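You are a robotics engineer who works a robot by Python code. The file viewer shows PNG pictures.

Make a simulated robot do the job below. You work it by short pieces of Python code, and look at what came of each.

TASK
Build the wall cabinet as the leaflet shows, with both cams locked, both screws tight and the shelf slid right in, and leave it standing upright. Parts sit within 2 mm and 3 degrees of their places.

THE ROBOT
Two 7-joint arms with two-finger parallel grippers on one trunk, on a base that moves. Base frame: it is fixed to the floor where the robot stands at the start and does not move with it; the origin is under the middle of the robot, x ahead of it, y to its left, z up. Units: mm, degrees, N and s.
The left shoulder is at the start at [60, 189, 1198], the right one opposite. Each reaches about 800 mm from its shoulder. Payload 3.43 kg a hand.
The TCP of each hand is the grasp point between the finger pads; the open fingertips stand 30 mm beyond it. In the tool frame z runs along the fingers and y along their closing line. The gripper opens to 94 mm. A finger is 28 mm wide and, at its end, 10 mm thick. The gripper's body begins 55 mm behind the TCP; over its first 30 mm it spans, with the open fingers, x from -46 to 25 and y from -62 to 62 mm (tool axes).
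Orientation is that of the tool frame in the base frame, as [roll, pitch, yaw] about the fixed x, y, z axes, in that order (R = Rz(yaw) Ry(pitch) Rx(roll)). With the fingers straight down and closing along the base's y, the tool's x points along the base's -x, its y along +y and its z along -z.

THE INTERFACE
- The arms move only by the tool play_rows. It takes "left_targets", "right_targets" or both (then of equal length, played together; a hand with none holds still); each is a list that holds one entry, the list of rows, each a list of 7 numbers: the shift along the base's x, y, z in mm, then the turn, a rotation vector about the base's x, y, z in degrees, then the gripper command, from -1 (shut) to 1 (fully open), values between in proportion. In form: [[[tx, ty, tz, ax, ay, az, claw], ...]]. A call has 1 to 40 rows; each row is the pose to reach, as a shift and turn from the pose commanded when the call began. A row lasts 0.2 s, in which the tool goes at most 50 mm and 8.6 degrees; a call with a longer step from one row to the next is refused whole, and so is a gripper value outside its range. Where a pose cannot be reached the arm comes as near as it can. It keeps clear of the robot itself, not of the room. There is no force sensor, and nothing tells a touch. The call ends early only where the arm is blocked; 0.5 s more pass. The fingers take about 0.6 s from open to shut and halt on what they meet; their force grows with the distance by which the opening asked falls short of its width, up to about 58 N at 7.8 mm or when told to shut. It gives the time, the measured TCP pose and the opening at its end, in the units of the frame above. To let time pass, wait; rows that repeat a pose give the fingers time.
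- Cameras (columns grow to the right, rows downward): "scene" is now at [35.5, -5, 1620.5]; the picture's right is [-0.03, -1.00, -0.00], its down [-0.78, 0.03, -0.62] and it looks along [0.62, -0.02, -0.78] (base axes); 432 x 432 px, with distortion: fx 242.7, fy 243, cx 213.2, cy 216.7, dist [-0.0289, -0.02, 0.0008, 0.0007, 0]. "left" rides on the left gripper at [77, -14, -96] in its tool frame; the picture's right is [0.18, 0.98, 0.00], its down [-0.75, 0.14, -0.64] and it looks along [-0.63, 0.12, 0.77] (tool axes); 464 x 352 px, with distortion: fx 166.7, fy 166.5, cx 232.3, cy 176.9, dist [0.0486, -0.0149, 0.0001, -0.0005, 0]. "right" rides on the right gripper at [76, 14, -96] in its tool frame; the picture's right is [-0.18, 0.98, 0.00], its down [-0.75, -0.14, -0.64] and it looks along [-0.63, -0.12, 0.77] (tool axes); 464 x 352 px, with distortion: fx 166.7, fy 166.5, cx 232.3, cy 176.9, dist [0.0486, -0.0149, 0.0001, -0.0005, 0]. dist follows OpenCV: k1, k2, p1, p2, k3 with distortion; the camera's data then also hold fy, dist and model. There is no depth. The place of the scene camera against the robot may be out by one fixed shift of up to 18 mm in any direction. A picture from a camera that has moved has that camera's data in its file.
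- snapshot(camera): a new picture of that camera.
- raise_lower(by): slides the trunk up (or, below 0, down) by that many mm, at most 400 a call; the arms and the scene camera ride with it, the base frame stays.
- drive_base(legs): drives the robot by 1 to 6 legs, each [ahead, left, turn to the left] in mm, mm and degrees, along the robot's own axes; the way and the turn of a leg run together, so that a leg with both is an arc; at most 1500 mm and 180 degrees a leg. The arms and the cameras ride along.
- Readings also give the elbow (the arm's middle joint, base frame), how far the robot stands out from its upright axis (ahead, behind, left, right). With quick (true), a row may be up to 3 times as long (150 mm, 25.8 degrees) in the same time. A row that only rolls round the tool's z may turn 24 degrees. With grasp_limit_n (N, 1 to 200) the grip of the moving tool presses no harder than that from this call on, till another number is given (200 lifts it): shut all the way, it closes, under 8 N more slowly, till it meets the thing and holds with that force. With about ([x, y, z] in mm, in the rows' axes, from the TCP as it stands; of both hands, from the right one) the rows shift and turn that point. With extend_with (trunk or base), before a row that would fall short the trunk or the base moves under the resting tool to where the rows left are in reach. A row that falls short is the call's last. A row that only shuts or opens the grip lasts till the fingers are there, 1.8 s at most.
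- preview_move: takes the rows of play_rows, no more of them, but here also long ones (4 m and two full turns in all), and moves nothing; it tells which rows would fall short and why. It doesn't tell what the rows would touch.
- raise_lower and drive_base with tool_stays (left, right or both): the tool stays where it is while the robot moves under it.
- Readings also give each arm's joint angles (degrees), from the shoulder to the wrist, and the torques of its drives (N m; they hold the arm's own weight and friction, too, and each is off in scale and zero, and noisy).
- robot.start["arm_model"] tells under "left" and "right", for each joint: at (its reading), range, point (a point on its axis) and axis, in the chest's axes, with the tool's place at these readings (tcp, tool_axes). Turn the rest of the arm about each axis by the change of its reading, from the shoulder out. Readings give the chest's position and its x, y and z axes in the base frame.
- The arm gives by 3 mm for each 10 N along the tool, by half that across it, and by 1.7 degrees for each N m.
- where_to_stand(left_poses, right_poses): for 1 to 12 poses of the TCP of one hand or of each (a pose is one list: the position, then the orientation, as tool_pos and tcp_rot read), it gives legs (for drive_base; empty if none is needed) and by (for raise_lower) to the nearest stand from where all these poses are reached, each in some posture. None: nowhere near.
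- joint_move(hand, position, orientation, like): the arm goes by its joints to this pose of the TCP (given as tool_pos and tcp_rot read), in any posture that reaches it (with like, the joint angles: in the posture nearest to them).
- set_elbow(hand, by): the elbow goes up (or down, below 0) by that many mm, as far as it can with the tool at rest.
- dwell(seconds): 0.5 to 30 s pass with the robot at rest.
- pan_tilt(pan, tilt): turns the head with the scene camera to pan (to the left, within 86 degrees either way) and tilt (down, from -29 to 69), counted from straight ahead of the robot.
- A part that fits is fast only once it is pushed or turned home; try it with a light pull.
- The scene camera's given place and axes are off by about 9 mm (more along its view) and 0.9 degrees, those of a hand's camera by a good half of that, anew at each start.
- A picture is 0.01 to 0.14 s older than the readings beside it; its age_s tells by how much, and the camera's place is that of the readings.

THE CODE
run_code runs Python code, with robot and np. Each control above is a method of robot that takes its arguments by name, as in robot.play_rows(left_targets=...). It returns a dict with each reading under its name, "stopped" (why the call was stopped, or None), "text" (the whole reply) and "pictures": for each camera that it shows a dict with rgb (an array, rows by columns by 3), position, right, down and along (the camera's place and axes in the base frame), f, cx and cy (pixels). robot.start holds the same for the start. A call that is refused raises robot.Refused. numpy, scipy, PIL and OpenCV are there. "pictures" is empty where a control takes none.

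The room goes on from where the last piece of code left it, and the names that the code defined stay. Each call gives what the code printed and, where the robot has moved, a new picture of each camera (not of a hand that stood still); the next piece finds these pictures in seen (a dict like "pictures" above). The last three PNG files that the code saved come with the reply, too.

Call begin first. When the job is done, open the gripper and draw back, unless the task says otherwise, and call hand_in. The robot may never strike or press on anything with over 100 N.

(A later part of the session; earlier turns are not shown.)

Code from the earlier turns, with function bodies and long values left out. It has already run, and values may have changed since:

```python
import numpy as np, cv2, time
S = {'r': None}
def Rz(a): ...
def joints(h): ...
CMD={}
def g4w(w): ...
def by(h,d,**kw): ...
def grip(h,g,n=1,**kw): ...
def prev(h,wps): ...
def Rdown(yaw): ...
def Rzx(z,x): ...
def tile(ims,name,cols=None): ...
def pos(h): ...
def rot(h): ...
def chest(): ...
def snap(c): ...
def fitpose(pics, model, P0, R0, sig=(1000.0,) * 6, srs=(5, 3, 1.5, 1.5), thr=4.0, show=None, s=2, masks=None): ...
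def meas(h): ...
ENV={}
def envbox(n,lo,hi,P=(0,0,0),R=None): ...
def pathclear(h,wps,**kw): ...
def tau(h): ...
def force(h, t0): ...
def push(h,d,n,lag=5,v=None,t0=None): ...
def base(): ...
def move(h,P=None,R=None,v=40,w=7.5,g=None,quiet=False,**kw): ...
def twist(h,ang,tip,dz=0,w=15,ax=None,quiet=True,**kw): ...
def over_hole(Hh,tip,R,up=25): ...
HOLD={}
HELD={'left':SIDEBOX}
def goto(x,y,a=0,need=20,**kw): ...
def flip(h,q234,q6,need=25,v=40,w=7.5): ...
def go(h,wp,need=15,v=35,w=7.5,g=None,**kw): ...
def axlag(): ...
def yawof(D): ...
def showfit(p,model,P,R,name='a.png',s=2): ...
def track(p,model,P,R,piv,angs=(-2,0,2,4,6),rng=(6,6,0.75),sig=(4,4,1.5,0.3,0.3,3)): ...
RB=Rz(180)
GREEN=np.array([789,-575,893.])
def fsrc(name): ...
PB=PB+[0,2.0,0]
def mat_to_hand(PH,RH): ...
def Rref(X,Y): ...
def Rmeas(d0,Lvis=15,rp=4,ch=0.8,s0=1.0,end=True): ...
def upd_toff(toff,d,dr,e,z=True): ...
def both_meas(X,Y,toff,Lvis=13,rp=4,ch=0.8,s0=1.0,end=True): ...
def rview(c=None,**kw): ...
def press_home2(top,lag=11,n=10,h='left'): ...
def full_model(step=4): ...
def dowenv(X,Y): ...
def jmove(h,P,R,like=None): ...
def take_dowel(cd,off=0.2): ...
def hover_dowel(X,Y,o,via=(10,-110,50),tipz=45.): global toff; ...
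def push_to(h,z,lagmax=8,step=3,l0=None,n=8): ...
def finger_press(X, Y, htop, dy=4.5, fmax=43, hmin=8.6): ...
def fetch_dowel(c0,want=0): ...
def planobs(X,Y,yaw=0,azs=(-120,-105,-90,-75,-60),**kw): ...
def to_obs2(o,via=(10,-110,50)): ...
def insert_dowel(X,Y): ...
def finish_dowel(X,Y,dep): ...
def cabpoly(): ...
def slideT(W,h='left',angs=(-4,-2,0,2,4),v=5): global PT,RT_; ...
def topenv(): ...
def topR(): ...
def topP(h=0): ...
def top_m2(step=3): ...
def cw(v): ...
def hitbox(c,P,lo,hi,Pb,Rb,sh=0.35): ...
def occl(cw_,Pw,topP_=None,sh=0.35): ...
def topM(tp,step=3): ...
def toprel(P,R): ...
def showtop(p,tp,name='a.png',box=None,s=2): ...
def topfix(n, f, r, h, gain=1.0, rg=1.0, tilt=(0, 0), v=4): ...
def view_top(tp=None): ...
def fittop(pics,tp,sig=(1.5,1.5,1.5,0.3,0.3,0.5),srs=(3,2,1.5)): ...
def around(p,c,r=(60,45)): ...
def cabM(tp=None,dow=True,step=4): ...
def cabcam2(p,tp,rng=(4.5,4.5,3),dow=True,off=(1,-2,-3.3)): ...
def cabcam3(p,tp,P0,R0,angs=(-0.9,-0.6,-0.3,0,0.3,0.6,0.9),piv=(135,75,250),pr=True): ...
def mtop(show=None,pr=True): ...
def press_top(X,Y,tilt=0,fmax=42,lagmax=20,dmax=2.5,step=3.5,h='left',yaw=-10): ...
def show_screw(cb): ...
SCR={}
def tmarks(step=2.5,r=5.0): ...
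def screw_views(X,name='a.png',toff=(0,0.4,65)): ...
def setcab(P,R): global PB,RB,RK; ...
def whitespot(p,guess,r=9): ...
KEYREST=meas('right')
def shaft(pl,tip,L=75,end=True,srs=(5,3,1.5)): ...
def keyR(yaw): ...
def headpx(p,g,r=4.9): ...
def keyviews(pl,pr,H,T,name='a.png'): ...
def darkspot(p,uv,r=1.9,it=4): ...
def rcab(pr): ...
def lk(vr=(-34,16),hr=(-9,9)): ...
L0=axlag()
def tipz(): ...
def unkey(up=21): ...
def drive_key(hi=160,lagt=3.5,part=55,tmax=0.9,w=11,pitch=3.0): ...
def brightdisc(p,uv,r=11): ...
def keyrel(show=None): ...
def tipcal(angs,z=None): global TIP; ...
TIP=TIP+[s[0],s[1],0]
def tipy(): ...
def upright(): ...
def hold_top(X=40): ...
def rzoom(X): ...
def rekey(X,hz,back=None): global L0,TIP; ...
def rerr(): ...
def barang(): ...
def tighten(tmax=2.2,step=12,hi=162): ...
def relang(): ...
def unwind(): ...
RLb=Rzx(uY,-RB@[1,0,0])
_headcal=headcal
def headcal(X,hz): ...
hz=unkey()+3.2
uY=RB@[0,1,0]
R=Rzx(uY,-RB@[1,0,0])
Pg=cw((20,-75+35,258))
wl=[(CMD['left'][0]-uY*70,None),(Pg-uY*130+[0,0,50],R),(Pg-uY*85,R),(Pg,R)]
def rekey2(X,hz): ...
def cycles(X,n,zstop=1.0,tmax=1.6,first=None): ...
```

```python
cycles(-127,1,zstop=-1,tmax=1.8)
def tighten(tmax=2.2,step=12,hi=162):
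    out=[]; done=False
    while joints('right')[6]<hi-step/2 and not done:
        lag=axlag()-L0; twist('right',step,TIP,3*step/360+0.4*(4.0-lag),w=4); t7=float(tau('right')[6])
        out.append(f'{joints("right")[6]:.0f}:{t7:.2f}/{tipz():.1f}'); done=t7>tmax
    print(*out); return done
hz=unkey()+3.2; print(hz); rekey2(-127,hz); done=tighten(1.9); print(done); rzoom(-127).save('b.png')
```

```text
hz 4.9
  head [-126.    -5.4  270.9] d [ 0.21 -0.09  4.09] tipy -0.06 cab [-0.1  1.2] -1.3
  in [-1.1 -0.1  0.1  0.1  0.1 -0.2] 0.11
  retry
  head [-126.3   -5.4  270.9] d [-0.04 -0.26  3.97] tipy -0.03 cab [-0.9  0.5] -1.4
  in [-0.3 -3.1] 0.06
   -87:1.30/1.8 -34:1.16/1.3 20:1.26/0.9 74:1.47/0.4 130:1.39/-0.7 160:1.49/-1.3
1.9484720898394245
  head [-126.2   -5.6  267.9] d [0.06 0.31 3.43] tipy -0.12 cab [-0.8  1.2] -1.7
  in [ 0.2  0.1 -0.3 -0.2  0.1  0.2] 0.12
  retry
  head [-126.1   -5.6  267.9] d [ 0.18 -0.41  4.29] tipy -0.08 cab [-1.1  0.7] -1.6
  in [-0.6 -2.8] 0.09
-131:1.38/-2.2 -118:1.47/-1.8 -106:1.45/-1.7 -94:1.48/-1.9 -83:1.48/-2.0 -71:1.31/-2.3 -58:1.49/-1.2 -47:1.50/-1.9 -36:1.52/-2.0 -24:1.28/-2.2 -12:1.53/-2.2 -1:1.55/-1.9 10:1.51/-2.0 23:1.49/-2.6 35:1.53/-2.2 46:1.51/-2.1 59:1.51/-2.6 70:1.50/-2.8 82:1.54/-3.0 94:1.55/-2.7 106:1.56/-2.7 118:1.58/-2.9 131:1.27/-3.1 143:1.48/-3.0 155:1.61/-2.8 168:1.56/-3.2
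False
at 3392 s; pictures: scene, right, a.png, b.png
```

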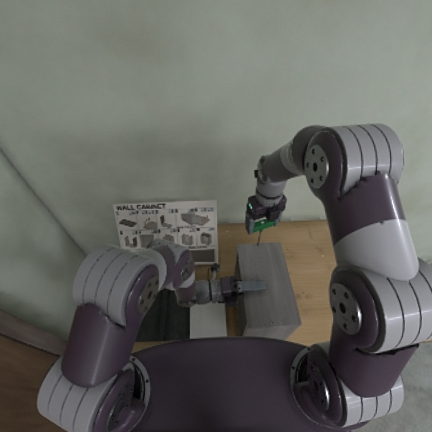

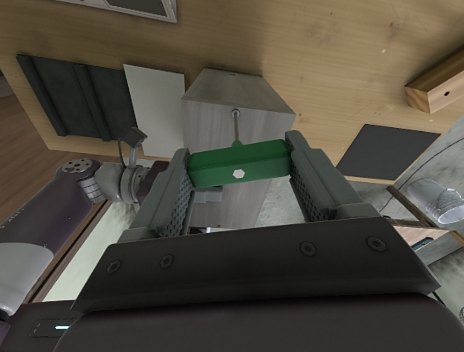

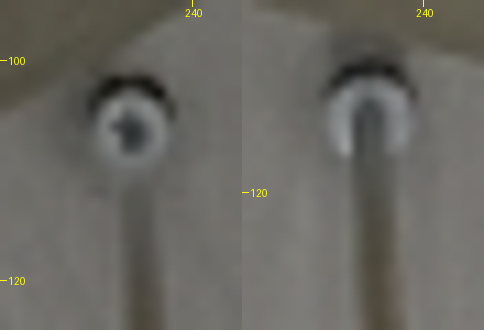

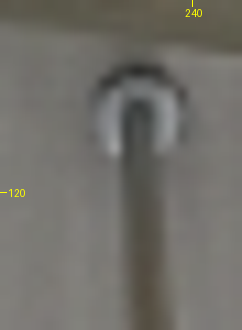

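```python
hz=unkey()+3.2; print(hz); rekey2(-127,hz); done=tighten(1.9,step=10,hi=155); print(done); rzoom(-127).save('b.png')
```

```text
-0.28477595783697307
  head [-126.    -5.2  265.7] d [ 1.08 -2.1   4.91] tipy -0.09 cab [-2.1  1.4] -2.1
  retry
  head [-126.4   -5.4  265.7] d [0.23 0.16 4.28] tipy -0.05 cab [-1.7  1.2] -2.1
  in [-0.4 -0.6 -0.6 -0.7 -0.8 -0.4] 0.12
  retry
  head [-126.1   -5.5  265.7] d [-0.49  2.61  3.59] tipy -0.11 cab [-1.7  1.3] -2.2
  retry
Traceback (most recent call last):
  File "code430", line 1, in <module>
    hz=unkey()+3.2; print(hz); rekey2(-127,hz); done=tighten(1.9,step=10,hi=155); print(done); rzoom(-127).save('b.png')
                               ~~~~~~^^^^^^^^^
  File "code428", line 6, in rekey2
    raise RuntimeError('no seat')
RuntimeError: no seat
at 3432 s; pictures: scene, right
```

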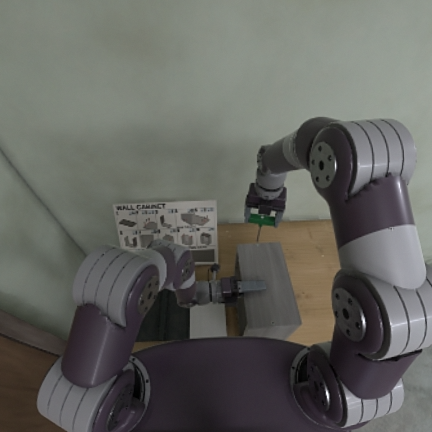

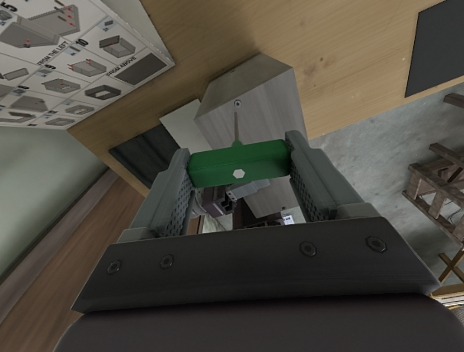

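```python
by('right',[0,0,834+266+21-(S['zc']+266+tipz())],v=6,quiet=True)
pr=snap('right'); P,R=S['cabR']; P,R,i=fitpose([pr],tmarks(),P,R,(3,3,0.5,0.1,0.1,1.5),srs=(5,3,1.5,1.5)); print(P-PB,yawof(R@RB.T),i['inl'],i['n']); setcab(P,R); showfit(pr,tmarks(),P,R,'b.png')
_keyrel=keyrel
def keyrel(): return _keyrel()+[0,0.35,0]
rekey2(-127,-0.3); done=tighten(1.9,step=10,hi=155); print(done); rzoom(-127).save('a.png')
```

```text
[ 0.18  0.94 -1.  ] -2.105875174726675 182 188
PB [628.47 -74.2  836.5 ] -179.4427032578195
  head [-126.4   -5.2  265.7] d [-0.31 -0.29  3.16] tipy -0.09 cab [-1.1 -0. ] -0.1
  in [ 0.  -2.2] -0.18
-133:0.26/-3.9 -125:1.61/-3.9 -114:1.64/-3.4 -104:1.37/-3.3 -93:1.56/-3.2 -84:1.59/-2.8 -74:1.55/-3.4 -64:1.33/-3.6 -54:1.57/-3.2 -44:1.61/-3.6 -35:1.59/-4.1 -25:1.49/-4.1 -15:1.63/-4.4 -6:1.65/-3.3 4:1.61/-4.0 13:2.10/-4.1
True
at 3455 s; pictures: scene, right, b.png, a.png
```

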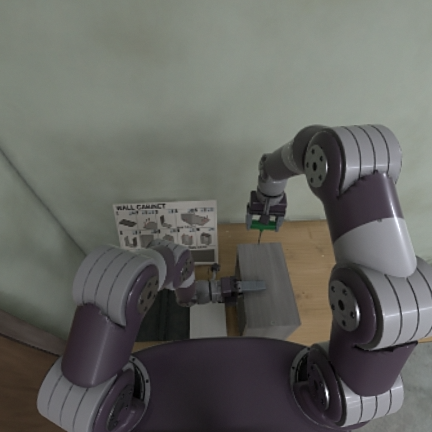

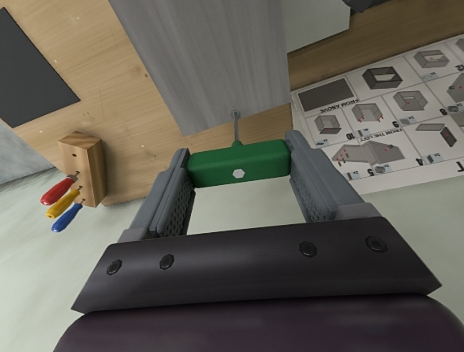

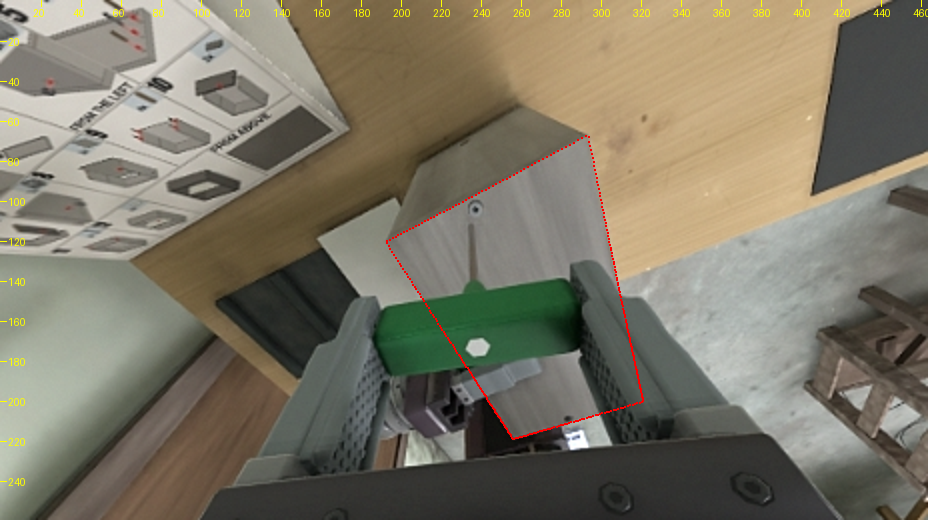

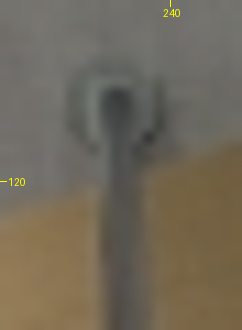

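```python
S.pop('rcy',None); a0,c0,n0=relang(); b0=barang()
for k in range(10):
    twist('right',3,TIP,0,w=1.5); t7=float(tau('right')[6]); a,c_,n=relang(); b=barang()
    print(f'tau {t7:.2f} hand vs cabinet {a-a0:.1f} cab {c_-c0:.1f} bar {b-b0:.1f} rerr {rerr():.1f} w {S["r"]["right_grip_width"]} n {n}')
    if t7>2.95 or rerr()>4.8: break
```

```text
tau 2.37 hand vs cabinet 2.5 cab -0.3 bar -0.0 rerr 3.4 w 74.7 n 133
tau 2.45 hand vs cabinet 5.2 cab -0.3 bar -0.1 rerr 3.6 w 74.7 n 134
tau 2.79 hand vs cabinet 7.4 cab -0.7 bar 0.1 rerr 4.0 w 74.7 n 139
tau 2.95 hand vs cabinet 9.9 cab -0.9 bar 0.1 rerr 4.3 w 74.7 n 145
tau 3.15 hand vs cabinet 12.2 cab -1.3 bar -0.0 rerr 4.6 w 74.7 n 147
at 3459 s; pictures: scene, right
```

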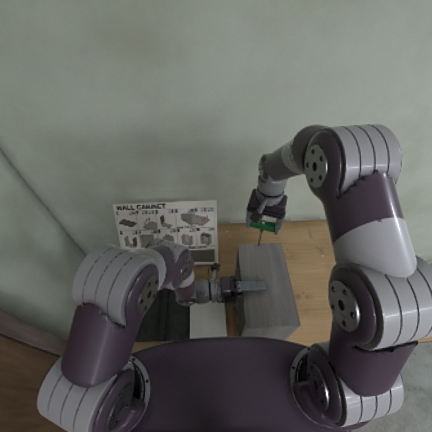

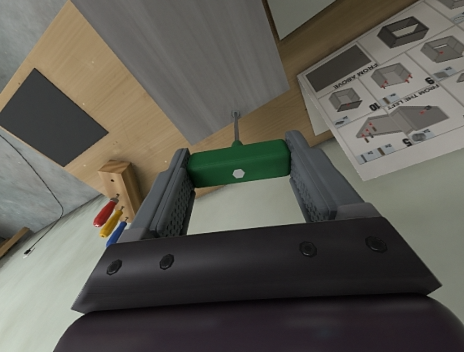

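```python
unwind(); v1=rzoom(-127); SCR[-127]=2
by('right',[-30,0,35],v=15,quiet=True); twist('right',-joints('right')[6]+5,TIP,0,w=22)
grip('left',g4w(50),3); uY=RB@[0,1,0]; by('left',-uY*95,v=12,quiet=True)
pr=snap('right'); P,R,i=track(pr,tmarks(),np.r_[PB[:2],834],RB,PB,(-2,0,2)); print(P-PB,yawof(R@RB.T),i['inl'],i['n'])
setcab(P,R); showfit(pr,tmarks(),P,R,'b.png'); v1.save('a.png'); print(KEYREST, barang())
```

```text
1.97 1.12 0.26 0.04 t=3465.9 left: pos [ 607.4  -34.9 1092.3] err [ 3.2  1.1 -2. ] rerr [ 0.1  0.  -0.1] w 50.3 q [-22.  56.  72.  50. -64. -90. -89.] 
[-1.95 -0.91 -0.78] -0.33834384040565524 149 155
PB [626.52 -75.11 836.5 ] -179.78104709822512
(array([ 791.85, -575.16,  962.17]), array([[-0.76,  0.65, -0.01],
       [ 0.65,  0.76, -0.  ],
       [ 0.  , -0.01, -1.  ]])) 0.36658101409542254
at 3468 s; pictures: scene, right, left, b.png, a.png
```

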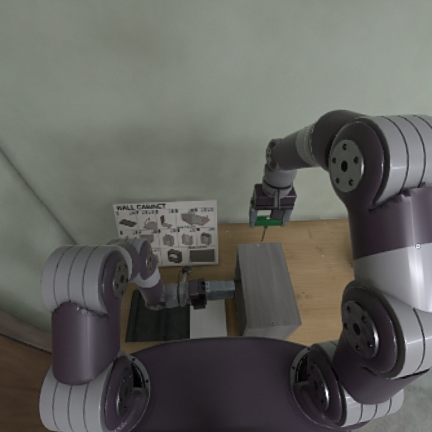

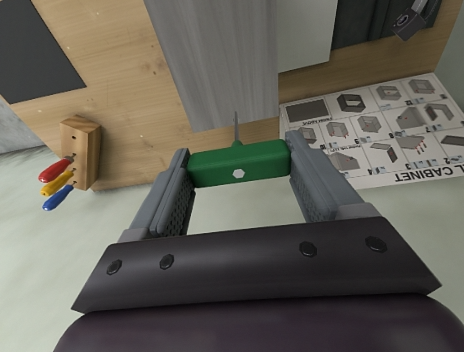

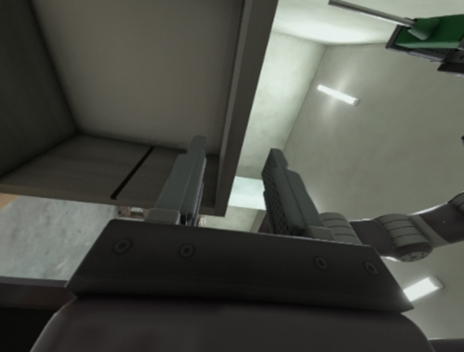

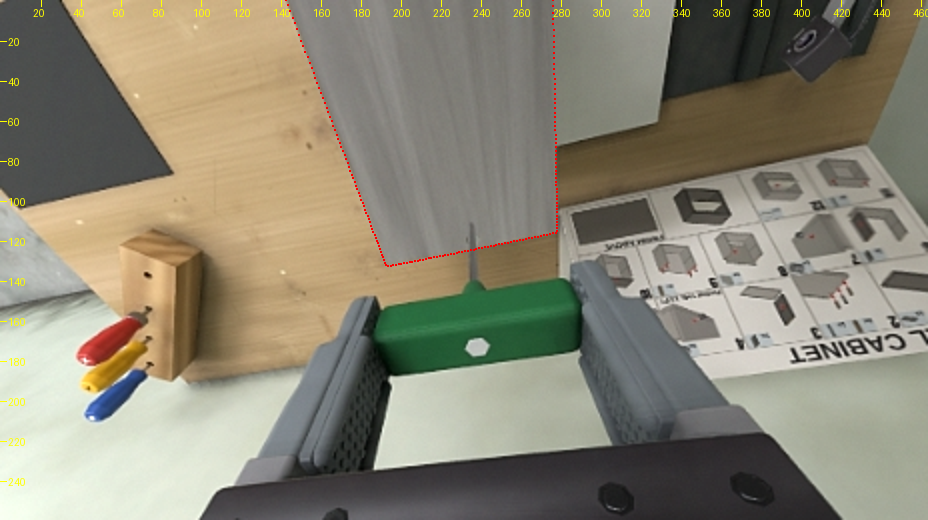

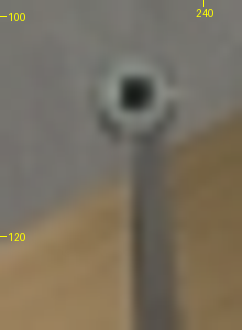

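```python
for n in ['go','goto','over_hole','drop_in','jgo','jmove','flip','settle','grip','by','move','path','height','envbox']:
    print(fsrc(n)); print('-----')
print(pos('left'),pos('right'),base(),chest())
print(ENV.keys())
```

```text
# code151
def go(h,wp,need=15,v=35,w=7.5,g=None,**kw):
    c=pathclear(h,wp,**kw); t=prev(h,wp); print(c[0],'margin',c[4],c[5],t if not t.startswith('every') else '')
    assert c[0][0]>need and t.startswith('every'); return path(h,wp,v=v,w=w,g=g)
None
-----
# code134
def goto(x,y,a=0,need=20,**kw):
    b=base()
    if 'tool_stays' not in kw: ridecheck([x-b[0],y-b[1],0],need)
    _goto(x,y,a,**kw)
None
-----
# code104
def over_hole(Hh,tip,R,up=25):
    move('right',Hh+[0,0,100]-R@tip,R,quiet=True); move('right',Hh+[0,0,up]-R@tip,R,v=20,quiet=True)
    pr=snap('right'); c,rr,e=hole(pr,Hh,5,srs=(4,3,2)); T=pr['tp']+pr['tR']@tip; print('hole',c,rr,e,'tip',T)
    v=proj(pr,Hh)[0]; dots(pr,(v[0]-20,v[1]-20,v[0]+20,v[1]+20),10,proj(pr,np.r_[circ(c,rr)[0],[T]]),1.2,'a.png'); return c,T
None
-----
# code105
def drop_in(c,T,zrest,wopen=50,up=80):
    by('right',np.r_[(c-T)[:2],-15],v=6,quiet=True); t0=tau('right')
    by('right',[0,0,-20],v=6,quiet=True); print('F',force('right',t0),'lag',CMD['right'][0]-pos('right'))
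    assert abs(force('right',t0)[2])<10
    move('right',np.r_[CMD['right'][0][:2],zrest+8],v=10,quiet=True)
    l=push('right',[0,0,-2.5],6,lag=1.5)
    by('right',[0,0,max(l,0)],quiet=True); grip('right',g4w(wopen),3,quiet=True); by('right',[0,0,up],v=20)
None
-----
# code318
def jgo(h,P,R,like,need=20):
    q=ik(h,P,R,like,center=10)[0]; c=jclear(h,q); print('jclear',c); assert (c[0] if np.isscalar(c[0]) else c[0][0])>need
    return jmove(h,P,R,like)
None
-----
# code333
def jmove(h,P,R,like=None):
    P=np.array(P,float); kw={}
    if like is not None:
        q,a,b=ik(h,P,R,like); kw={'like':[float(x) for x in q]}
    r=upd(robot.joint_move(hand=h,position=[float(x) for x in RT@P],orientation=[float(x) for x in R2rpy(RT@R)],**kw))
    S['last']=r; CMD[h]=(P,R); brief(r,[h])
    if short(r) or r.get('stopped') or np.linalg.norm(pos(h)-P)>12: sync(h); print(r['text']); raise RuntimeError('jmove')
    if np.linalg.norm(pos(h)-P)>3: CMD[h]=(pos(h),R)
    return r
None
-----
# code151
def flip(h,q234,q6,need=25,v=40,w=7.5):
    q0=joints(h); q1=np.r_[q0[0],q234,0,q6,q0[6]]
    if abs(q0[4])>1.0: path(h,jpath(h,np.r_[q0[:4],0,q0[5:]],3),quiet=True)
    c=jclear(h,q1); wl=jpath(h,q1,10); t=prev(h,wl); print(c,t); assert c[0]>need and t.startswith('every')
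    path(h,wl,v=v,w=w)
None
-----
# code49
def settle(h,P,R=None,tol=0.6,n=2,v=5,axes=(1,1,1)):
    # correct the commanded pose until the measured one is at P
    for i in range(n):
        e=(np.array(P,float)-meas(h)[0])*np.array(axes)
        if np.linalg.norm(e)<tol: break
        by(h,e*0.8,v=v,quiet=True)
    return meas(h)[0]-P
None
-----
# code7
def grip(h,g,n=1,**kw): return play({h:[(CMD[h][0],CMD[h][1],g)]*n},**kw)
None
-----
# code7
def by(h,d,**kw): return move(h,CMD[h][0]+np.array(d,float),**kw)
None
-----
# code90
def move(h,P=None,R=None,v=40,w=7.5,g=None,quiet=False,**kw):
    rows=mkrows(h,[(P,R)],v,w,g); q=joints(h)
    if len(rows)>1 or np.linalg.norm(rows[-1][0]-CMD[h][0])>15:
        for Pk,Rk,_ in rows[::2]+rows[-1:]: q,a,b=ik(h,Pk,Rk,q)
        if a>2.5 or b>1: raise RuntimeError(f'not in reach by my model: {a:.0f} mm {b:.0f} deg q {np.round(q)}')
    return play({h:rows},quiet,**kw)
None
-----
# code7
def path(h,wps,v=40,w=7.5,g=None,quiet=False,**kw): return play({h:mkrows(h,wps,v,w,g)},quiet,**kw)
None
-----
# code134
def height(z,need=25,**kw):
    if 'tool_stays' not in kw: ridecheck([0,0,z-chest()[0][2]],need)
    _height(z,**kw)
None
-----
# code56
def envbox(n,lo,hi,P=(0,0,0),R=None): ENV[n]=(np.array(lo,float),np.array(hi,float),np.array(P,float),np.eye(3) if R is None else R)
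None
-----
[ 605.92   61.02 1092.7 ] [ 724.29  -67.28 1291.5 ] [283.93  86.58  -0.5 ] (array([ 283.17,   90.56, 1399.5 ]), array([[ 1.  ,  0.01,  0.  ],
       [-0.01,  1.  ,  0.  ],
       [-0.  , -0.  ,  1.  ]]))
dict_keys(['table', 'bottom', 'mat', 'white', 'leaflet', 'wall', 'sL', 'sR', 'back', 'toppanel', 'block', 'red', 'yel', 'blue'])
at 3468 s; pictures: none, as the robot has not moved
```

```python
for k,v in ENV.items(): print(k,np.round(v[0]),np.round(v[1]),np.round(v[2]),round(yawof(v[3]),1) if True else '')
for n in ['ridecheck','_goto','pathclear','clear','prev','snap','mkrows','play','push','push_to','force','put','held_pose','edgegrip','hold_top','golook','lookposes']:
    print(fsrc(n)); print('-----')
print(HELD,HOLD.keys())
print(joints('left'),joints('right'))
```

```text
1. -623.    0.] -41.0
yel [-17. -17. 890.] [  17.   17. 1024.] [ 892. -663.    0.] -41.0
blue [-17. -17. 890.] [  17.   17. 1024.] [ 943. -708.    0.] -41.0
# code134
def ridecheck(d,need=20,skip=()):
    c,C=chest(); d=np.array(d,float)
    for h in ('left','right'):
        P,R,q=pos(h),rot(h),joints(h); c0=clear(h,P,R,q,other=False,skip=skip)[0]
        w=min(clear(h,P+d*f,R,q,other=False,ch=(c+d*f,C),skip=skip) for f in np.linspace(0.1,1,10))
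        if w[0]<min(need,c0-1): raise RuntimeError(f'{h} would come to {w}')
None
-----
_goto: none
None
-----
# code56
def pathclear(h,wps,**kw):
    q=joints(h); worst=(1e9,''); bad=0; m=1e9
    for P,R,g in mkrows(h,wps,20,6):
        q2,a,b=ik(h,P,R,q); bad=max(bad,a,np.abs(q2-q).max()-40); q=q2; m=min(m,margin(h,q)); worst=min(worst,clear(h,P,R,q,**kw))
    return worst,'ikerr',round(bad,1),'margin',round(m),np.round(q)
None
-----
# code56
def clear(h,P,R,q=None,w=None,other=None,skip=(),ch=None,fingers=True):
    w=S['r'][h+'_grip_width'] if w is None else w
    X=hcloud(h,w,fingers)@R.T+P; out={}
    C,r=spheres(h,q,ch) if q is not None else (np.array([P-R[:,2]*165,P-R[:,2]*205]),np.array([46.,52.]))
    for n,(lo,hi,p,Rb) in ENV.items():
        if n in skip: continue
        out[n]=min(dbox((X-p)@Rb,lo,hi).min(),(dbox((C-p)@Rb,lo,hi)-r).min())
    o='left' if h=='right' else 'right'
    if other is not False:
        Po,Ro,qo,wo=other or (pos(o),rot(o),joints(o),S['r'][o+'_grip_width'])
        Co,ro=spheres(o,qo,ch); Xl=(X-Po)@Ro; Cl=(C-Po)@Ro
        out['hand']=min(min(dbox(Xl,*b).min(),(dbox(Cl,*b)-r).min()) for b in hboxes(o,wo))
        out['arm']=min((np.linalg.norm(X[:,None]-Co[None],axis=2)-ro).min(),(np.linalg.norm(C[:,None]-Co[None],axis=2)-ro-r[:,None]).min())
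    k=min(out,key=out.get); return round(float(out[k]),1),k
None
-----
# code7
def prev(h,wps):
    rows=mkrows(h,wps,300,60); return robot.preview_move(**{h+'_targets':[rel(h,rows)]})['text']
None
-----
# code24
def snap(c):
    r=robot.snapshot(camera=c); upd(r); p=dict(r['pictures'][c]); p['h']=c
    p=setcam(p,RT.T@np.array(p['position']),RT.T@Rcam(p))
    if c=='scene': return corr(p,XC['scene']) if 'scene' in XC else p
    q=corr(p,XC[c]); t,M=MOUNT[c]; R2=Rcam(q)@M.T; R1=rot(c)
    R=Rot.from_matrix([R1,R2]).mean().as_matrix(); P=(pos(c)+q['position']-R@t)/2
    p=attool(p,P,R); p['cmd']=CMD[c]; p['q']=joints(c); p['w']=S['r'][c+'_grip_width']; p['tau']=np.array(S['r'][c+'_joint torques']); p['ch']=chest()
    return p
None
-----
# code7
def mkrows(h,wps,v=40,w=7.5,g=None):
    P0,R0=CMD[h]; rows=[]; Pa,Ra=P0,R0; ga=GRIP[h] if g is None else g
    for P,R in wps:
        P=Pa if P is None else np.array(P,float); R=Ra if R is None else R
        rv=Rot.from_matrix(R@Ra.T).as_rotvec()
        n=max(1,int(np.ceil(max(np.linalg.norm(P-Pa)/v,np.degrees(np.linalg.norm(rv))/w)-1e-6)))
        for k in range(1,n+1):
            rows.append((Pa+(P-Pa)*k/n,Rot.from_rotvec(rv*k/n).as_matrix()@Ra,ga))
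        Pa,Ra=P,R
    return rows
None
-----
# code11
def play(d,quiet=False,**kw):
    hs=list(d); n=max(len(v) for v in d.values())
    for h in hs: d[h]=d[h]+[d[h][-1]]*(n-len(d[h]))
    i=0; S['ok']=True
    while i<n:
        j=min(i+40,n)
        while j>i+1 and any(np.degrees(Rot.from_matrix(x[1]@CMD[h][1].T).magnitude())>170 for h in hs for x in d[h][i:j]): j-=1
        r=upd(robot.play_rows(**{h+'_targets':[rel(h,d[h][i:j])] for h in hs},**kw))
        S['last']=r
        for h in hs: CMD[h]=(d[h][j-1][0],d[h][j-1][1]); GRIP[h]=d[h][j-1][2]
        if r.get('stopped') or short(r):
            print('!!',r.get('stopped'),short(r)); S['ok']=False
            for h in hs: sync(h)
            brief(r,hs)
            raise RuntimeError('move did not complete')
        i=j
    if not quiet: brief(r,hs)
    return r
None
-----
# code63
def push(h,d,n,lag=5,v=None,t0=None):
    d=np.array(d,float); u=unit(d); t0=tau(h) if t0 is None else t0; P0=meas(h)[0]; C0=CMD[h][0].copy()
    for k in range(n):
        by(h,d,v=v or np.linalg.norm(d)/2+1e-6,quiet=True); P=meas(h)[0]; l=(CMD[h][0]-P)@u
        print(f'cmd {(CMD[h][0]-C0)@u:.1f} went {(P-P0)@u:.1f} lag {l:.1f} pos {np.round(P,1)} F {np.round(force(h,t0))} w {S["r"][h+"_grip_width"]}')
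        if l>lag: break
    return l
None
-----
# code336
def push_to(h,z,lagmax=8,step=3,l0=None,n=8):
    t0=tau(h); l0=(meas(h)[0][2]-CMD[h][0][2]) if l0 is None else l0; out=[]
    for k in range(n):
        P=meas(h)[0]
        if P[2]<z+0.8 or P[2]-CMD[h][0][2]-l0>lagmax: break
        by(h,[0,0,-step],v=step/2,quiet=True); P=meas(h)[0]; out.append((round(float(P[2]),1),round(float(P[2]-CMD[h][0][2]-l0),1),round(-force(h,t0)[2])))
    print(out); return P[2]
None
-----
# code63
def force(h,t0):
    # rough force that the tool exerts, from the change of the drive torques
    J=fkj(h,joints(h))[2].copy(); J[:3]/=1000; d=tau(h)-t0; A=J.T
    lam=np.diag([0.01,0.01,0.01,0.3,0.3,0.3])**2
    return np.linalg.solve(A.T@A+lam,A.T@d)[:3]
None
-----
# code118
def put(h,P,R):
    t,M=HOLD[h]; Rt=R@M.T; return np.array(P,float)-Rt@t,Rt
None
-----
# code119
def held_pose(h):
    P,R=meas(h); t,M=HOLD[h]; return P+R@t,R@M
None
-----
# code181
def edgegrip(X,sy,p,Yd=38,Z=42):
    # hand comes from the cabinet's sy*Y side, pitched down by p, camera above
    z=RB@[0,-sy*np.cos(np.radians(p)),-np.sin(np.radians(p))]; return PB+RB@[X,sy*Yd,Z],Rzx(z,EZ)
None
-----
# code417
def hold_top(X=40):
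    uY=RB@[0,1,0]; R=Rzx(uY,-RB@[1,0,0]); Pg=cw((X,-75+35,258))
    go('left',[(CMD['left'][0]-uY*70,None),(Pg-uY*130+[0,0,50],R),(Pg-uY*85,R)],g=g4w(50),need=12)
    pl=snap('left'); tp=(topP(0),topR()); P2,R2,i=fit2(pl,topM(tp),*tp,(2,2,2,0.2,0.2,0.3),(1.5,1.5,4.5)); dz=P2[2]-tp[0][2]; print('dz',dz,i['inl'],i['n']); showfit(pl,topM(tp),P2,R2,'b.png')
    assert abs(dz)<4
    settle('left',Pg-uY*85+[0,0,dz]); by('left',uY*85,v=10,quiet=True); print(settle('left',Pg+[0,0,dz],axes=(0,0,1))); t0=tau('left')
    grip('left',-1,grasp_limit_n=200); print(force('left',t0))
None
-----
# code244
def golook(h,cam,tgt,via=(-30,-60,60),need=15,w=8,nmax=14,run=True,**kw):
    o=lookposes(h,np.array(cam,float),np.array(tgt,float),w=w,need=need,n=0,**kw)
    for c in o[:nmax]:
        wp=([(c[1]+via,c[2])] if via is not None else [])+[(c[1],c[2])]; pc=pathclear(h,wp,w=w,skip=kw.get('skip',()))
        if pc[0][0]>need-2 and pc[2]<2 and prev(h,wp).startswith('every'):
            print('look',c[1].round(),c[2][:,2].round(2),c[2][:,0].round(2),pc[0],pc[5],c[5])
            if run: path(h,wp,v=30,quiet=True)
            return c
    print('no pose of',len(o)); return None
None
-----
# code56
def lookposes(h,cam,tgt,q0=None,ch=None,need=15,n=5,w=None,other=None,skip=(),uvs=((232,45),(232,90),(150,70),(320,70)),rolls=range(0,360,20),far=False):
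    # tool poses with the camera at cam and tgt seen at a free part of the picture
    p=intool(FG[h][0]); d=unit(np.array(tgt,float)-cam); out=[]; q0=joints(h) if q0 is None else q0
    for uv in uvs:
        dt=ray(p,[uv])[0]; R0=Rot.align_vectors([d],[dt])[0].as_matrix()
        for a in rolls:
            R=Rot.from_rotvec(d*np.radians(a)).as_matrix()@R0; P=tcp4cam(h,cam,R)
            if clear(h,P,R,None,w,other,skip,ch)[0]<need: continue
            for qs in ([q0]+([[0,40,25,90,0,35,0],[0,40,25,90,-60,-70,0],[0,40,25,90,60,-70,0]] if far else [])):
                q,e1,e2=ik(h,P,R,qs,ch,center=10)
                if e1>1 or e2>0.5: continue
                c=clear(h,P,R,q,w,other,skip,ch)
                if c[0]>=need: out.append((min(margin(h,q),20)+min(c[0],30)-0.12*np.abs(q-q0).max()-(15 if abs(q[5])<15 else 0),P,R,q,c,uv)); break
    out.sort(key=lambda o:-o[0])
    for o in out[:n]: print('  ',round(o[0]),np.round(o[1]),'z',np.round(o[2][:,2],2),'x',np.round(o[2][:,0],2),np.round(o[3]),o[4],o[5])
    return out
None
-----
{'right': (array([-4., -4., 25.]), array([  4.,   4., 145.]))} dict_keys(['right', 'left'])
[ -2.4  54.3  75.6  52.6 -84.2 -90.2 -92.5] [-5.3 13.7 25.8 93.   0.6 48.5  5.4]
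at 3468 s; pictures: none, as the robot has not moved
```

```python
for k,v in ENV.items(): print(k,np.round(v[0]),np.round(v[1]),np.round(v[2]))
go('left',[(CMD['left'][0]+[0,50,20],None),((560,150,1240),None)],need=12)
print(joints('left'))
```

```text
table [ 457. -767.  770.] [1060.  487.  820.] [0. 0. 0.]
bottom [-135.  -75.  -16.] [135.  75.   0.] [627. -75. 836.]
mat [ 477. -755.  820.] [ 677. -491.  838.] [0. 0. 0.]
white [495.  48. 820.] [750. 470. 847.] [0. 0. 0.]
leaflet [825.  45. 820.] [1050.  480. 1090.] [0. 0. 0.]
wall [ 1080. -2000.     0.] [1200. 2000. 2500.] [0. 0. 0.]
sL [-135.  -75.    0.] [-119.   75.  251.] [627. -75. 836.]
sR [119. -75.   0.] [135.  75. 251.] [627. -75. 836.]
back [-124.   63.    0.] [124.  67. 256.] [627. -75. 836.]
toppanel [-135.  -75.  250.] [135.  75. 266.] [627. -75. 836.]
block [-40. -32. 820.] [250.  32. 893.] [ 789. -575.    0.]
red [-17. -17. 890.] [  17.   17. 1024.] [ 841. -623.    0.]
yel [-17. -17. 890.] [  17.   17. 1024.] [ 892. -663.    0.]
blue [-17. -17. 890.] [  17.   17. 1024.] [ 943. -708.    0.]
(46.5, 'toppanel') margin 12 [  21.   11.   82.   87. -107.  -90.  -91.] 
t=3469.8 left: pos [ 563.1  148.9 1236.5] err [ 3.1 -1.1 -3.5] rerr [0.1 0.1 0.2] w 50.3 q [  21.   12.   81.   87. -107.  -90.  -91.] 
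[  20.6   12.5   81.4   86.9 -107.2  -89.7  -90.7]
at 3470 s; pictures: scene, left
```

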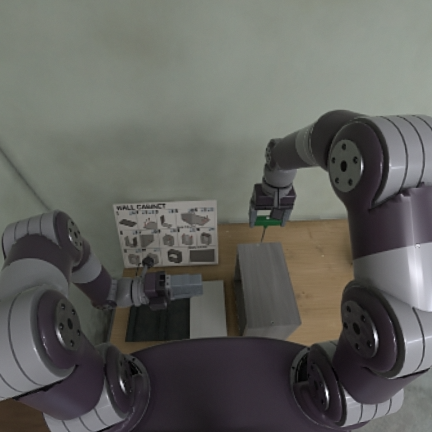

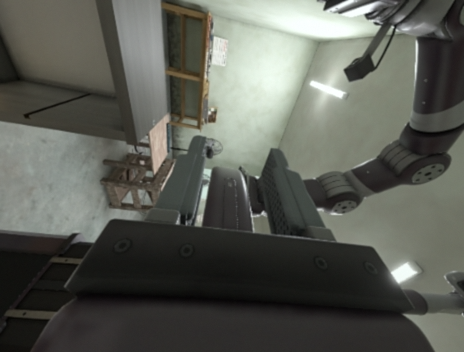

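```python
print(S['r']['left_elbow'] if 'left_elbow' in S['r'] else [k for k in S['r']])
try:
    goto(260,-400,0)
except Exception as e: print('E',e)
print(base(),pos('right'),pos('left'))
```

```text
[490.8, 389.8, 1511.6]
base [ 257.7 -399.8   -0.3] None [] L [ 539. -341. 1237.] R [ 702. -555. 1292.]
[ 257.74 -399.78   -0.3 ] [ 701.53 -554.65 1291.9 ] [ 538.86 -340.66 1237.4 ]
at 3473 s; pictures: scene, right, left
```

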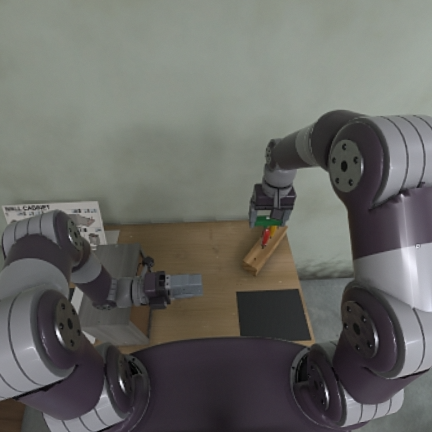

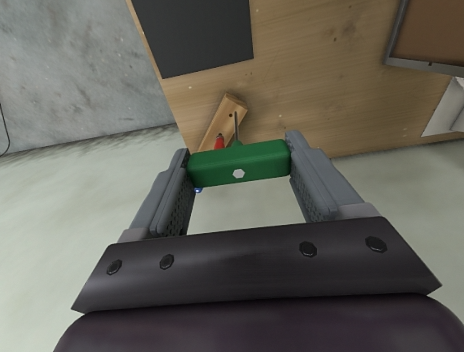

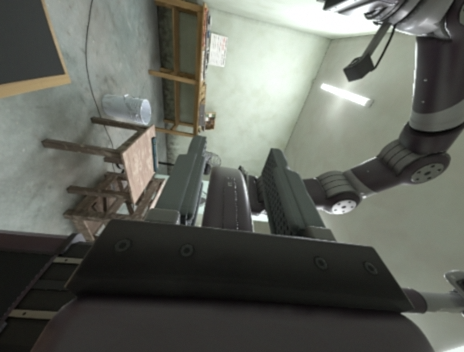

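```python
print(TIP,GREEN if 'GREEN' in globals() else None,KEYREST)
Rk=Rdown(-40.6); Hh=np.array([790,-576,893.])
go('right',[(Hh+[0,0,150]-Rk@TIP,Rk)],need=15)
c,T=over_hole(Hh,TIP,Rk,up=25)
```

```text
[ -1.99  -0.73 136.5 ] [ 789. -575.  893.] (array([ 791.85, -575.16,  962.17]), array([[-0.76,  0.65, -0.01],
       [ 0.65,  0.76, -0.  ],
       [ 0.  , -0.01, -1.  ]]))
(52.0, 'red') margin 8 [-2. 40. 25. 72.  0. 43. 42.] 
t=3475.6 right: pos [ 788.9 -574.2 1178.5] err [-0.1 -0.1 -1. ] rerr [-0.2  0.3 -0.2] w 74.7 q [-2. 40. 25. 72. -0. 44. 43.] 
hole [ 789.86 -577.78  893.  ] 5.025900547280485 0.11776602254912483 tip [ 790.2  -576.99  916.57]
at 3478 s; pictures: scene, right, a.png
```

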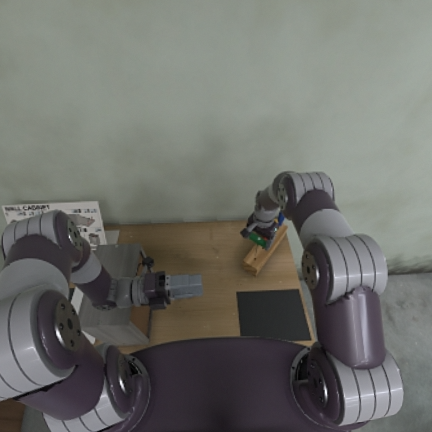

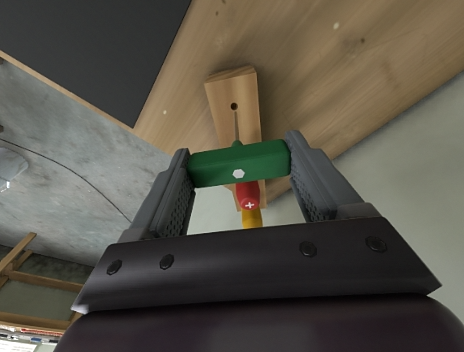

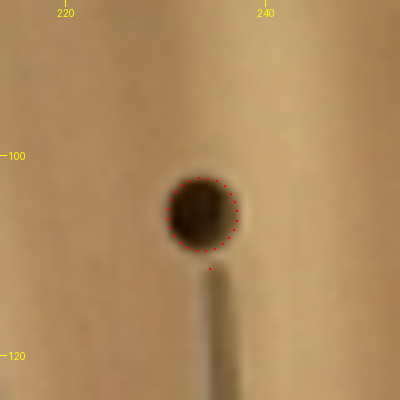

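```python
by('right',np.r_[(c-T)[:2],-15],v=6,quiet=True); t0=tau('right')
by('right',[0,0,-20],v=6,quiet=True); print('F',force('right',t0),'lag',CMD['right'][0]-pos('right'))
assert abs(force('right',t0)[2])<10
move('right',np.r_[CMD['right'][0][:2],962.2+8],v=10,quiet=True)
print(pos('right'),CMD['right'][0],force('right',t0))
l0=CMD['right'][0][2]-meas('right')[0][2]; print(l0)
l=push('right',[0,0,-2.5],5,lag=1.8-l0)
```

```text
F [ 5.1   0.13 -8.24] lag [ 0.27 -0.75 -2.2 ]
[ 788.39 -573.8   968.8 ] [ 788.62 -574.94  970.2 ] [-0.12  0.73 -3.38]
2.1465437499036852
cmd 2.5 went 2.4 lag -2.0 pos [ 788.  -577.2  965.7] F [-2. -1.  3.] w 74.7
cmd 5.0 went 3.4 lag -0.6 pos [ 788.3 -576.6  964.6] F [-1.  1.  2.] w 74.7
cmd 7.5 went 5.7 lag -0.4 pos [ 788.9 -576.2  962.3] F [-1.  1.  3.] w 74.7
cmd 10.0 went 6.7 lag 1.1 pos [ 788.3 -574.9  961.3] F [ 4.  0. -2.] w 74.7
at 3484 s; pictures: scene, right
```

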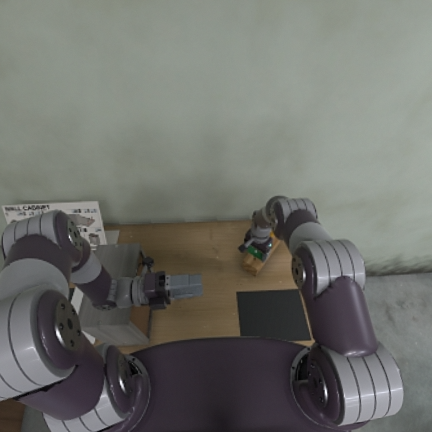

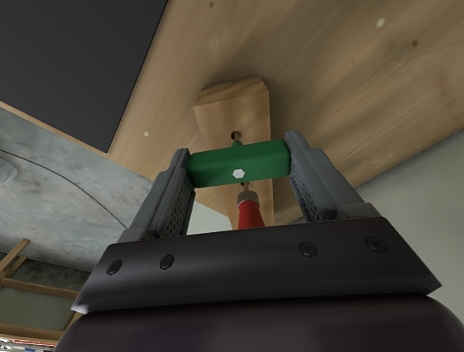

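```python
grip('right',g4w(85),2,quiet=True); grip('right',1,3,quiet=True); HELD.pop('right',None)
p0=snap('right')
by('right',[0,0,90],v=15)
envbox('green',(-12,-40,890),(12,40,980),(790,-576,0),Rz(-40.6))
```

```text
t=3487.3 right: pos [ 785.8 -573.8 1048.2] err [-2.8  1.2 -2. ] rerr [-0.4  0.  -0.1] w 93.9 q [-2. 57. 27. 63. -1. 32. 43.]
at 3487 s; pictures: scene, right
```

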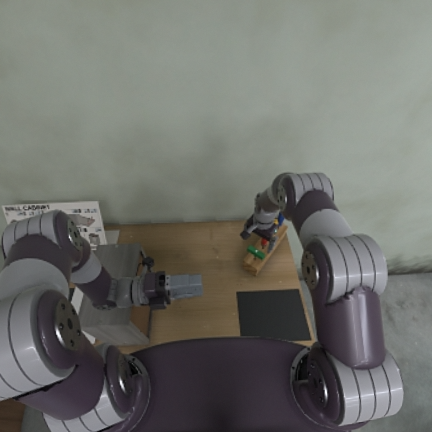

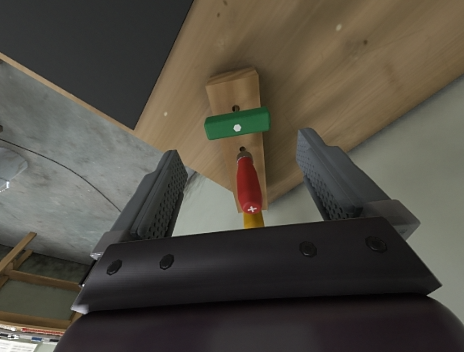

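```python
go('right',[(CMD['right'][0]+[0,0,60],None),((690,-555,1230),Rdown(0))],need=15)
import os,glob
print(os.getcwd(),[ (f,os.path.getsize(f)) for f in glob.glob('*.png')])
print(fsrc('code2'))
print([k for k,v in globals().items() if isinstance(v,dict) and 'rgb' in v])
```

```text
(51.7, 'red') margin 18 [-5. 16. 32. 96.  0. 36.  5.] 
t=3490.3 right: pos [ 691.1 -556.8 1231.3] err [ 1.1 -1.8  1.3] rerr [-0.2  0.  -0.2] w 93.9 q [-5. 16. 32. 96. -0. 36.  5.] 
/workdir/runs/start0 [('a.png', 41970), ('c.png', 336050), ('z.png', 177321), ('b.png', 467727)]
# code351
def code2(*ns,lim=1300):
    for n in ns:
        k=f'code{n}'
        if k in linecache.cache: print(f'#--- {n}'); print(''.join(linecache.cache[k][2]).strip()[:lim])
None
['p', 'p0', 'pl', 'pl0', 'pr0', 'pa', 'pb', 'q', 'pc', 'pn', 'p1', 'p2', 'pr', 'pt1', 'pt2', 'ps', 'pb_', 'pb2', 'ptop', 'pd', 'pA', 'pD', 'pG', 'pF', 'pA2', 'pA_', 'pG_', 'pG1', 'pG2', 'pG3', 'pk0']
at 3490 s; pictures: scene, right
```

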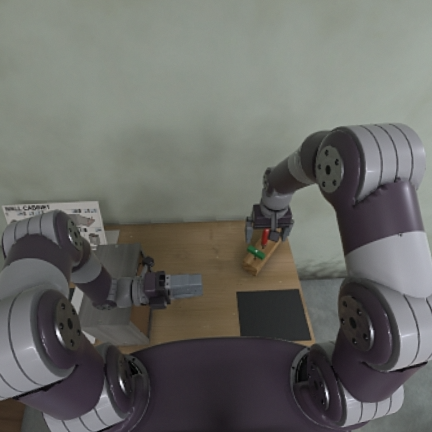

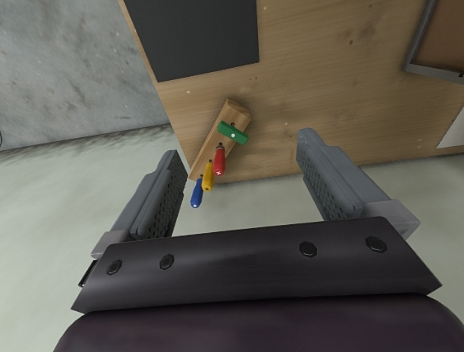

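```python
import linecache,re
ks=sorted([int(k[4:]) for k in linecache.cache if re.fullmatch(r'code\d+',k)])
print(ks[0],ks[-1])
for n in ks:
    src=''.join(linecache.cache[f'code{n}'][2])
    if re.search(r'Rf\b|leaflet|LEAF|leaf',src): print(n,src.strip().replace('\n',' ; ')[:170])
```

```text
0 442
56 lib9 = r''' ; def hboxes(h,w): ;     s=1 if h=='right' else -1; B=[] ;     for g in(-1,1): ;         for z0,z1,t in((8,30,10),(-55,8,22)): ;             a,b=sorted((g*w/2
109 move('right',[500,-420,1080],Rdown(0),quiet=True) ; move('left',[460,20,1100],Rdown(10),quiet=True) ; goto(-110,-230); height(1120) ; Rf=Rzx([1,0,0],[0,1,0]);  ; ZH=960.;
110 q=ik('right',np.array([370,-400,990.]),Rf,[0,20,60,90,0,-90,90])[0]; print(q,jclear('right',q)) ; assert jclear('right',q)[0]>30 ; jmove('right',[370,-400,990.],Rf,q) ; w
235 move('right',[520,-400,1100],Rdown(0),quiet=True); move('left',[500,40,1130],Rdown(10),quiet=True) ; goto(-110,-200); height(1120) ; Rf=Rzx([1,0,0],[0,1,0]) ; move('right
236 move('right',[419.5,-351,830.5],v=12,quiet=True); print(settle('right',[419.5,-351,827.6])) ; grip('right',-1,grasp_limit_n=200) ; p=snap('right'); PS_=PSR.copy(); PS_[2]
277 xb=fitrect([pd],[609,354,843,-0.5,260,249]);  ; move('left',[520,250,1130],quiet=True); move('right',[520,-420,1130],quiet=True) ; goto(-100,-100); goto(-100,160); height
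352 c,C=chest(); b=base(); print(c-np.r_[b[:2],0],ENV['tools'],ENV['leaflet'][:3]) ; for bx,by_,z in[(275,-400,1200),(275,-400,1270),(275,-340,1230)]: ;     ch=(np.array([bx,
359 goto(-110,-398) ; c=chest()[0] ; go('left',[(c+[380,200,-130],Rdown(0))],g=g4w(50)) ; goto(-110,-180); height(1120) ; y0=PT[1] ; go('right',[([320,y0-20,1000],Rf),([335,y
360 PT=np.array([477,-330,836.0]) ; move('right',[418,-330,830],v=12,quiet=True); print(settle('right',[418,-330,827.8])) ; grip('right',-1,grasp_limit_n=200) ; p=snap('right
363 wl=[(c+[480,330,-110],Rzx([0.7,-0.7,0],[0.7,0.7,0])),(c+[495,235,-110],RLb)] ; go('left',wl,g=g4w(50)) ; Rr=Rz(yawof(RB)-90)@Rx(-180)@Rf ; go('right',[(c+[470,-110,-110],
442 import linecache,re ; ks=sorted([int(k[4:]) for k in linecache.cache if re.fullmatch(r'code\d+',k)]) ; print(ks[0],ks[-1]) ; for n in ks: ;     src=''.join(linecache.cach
at 3490 s; pictures: none, as the robot has not moved
```

```python
goto(-100,-400)
c=chest()[0]
R45=Rzx([0.707,-0.707,0],[0.707,0.707,0])
go('left',[(c+[420,130,-150],Rz(20)@RLb),(c+[480,260,-130],R45)],g=g4w(8))
go('right',[(c+[420,-200,-130],Rdown(0))])
print(joints('right'))
flip('right',[12,54,112],-64)
print(rot('right').round(2),pos('right'))
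```

```text
base [ -96.8 -398.3    0.2] None [] L [ 187. -336. 1236.] R [ 340. -554. 1230.]
(147.3, 'toppanel') margin 15 [ 38.  24.  66.  70. -83. -88. -70.] 
t=3495.9 left: pos [ 387.6 -137.7 1270.8] err [-1.   0.4  1.5] rerr [-0.1 -0.3  0.1] w 8.2 q [ 38.  24.  65.  70. -83. -88. -70.] 
(283.1, 'arm') margin 14 [ 2. 11. 29. 99.  0. 41. -2.] 
t=3497.3 right: pos [ 325.4 -595.2 1270.7] err [-3.2  2.9  1.4] rerr [-0.3 -0.1 -0.1] w 93.9 q [ 1. 10. 30. 99. -0. 41. -1.] 
[ 1.3 10.  29.6 99.1 -0.3 41.2 -0.9]
(286.8, 'arm') every row is in reach
t=3499.8 right: pos [ 384.8 -594.  1235.4] err [-3.2  1.8  0.7] rerr [-0.1 -0.1 -0.3] w 93.9 q [  0.  -2.  64. 108.   1. -56.  -1.] 
[[-0.41  0.02  0.91]
 [-0.01  1.   -0.03]
 [-0.91 -0.02 -0.41]] [ 384.79 -594.   1235.4 ]
at 3500 s; pictures: scene, right, left
```

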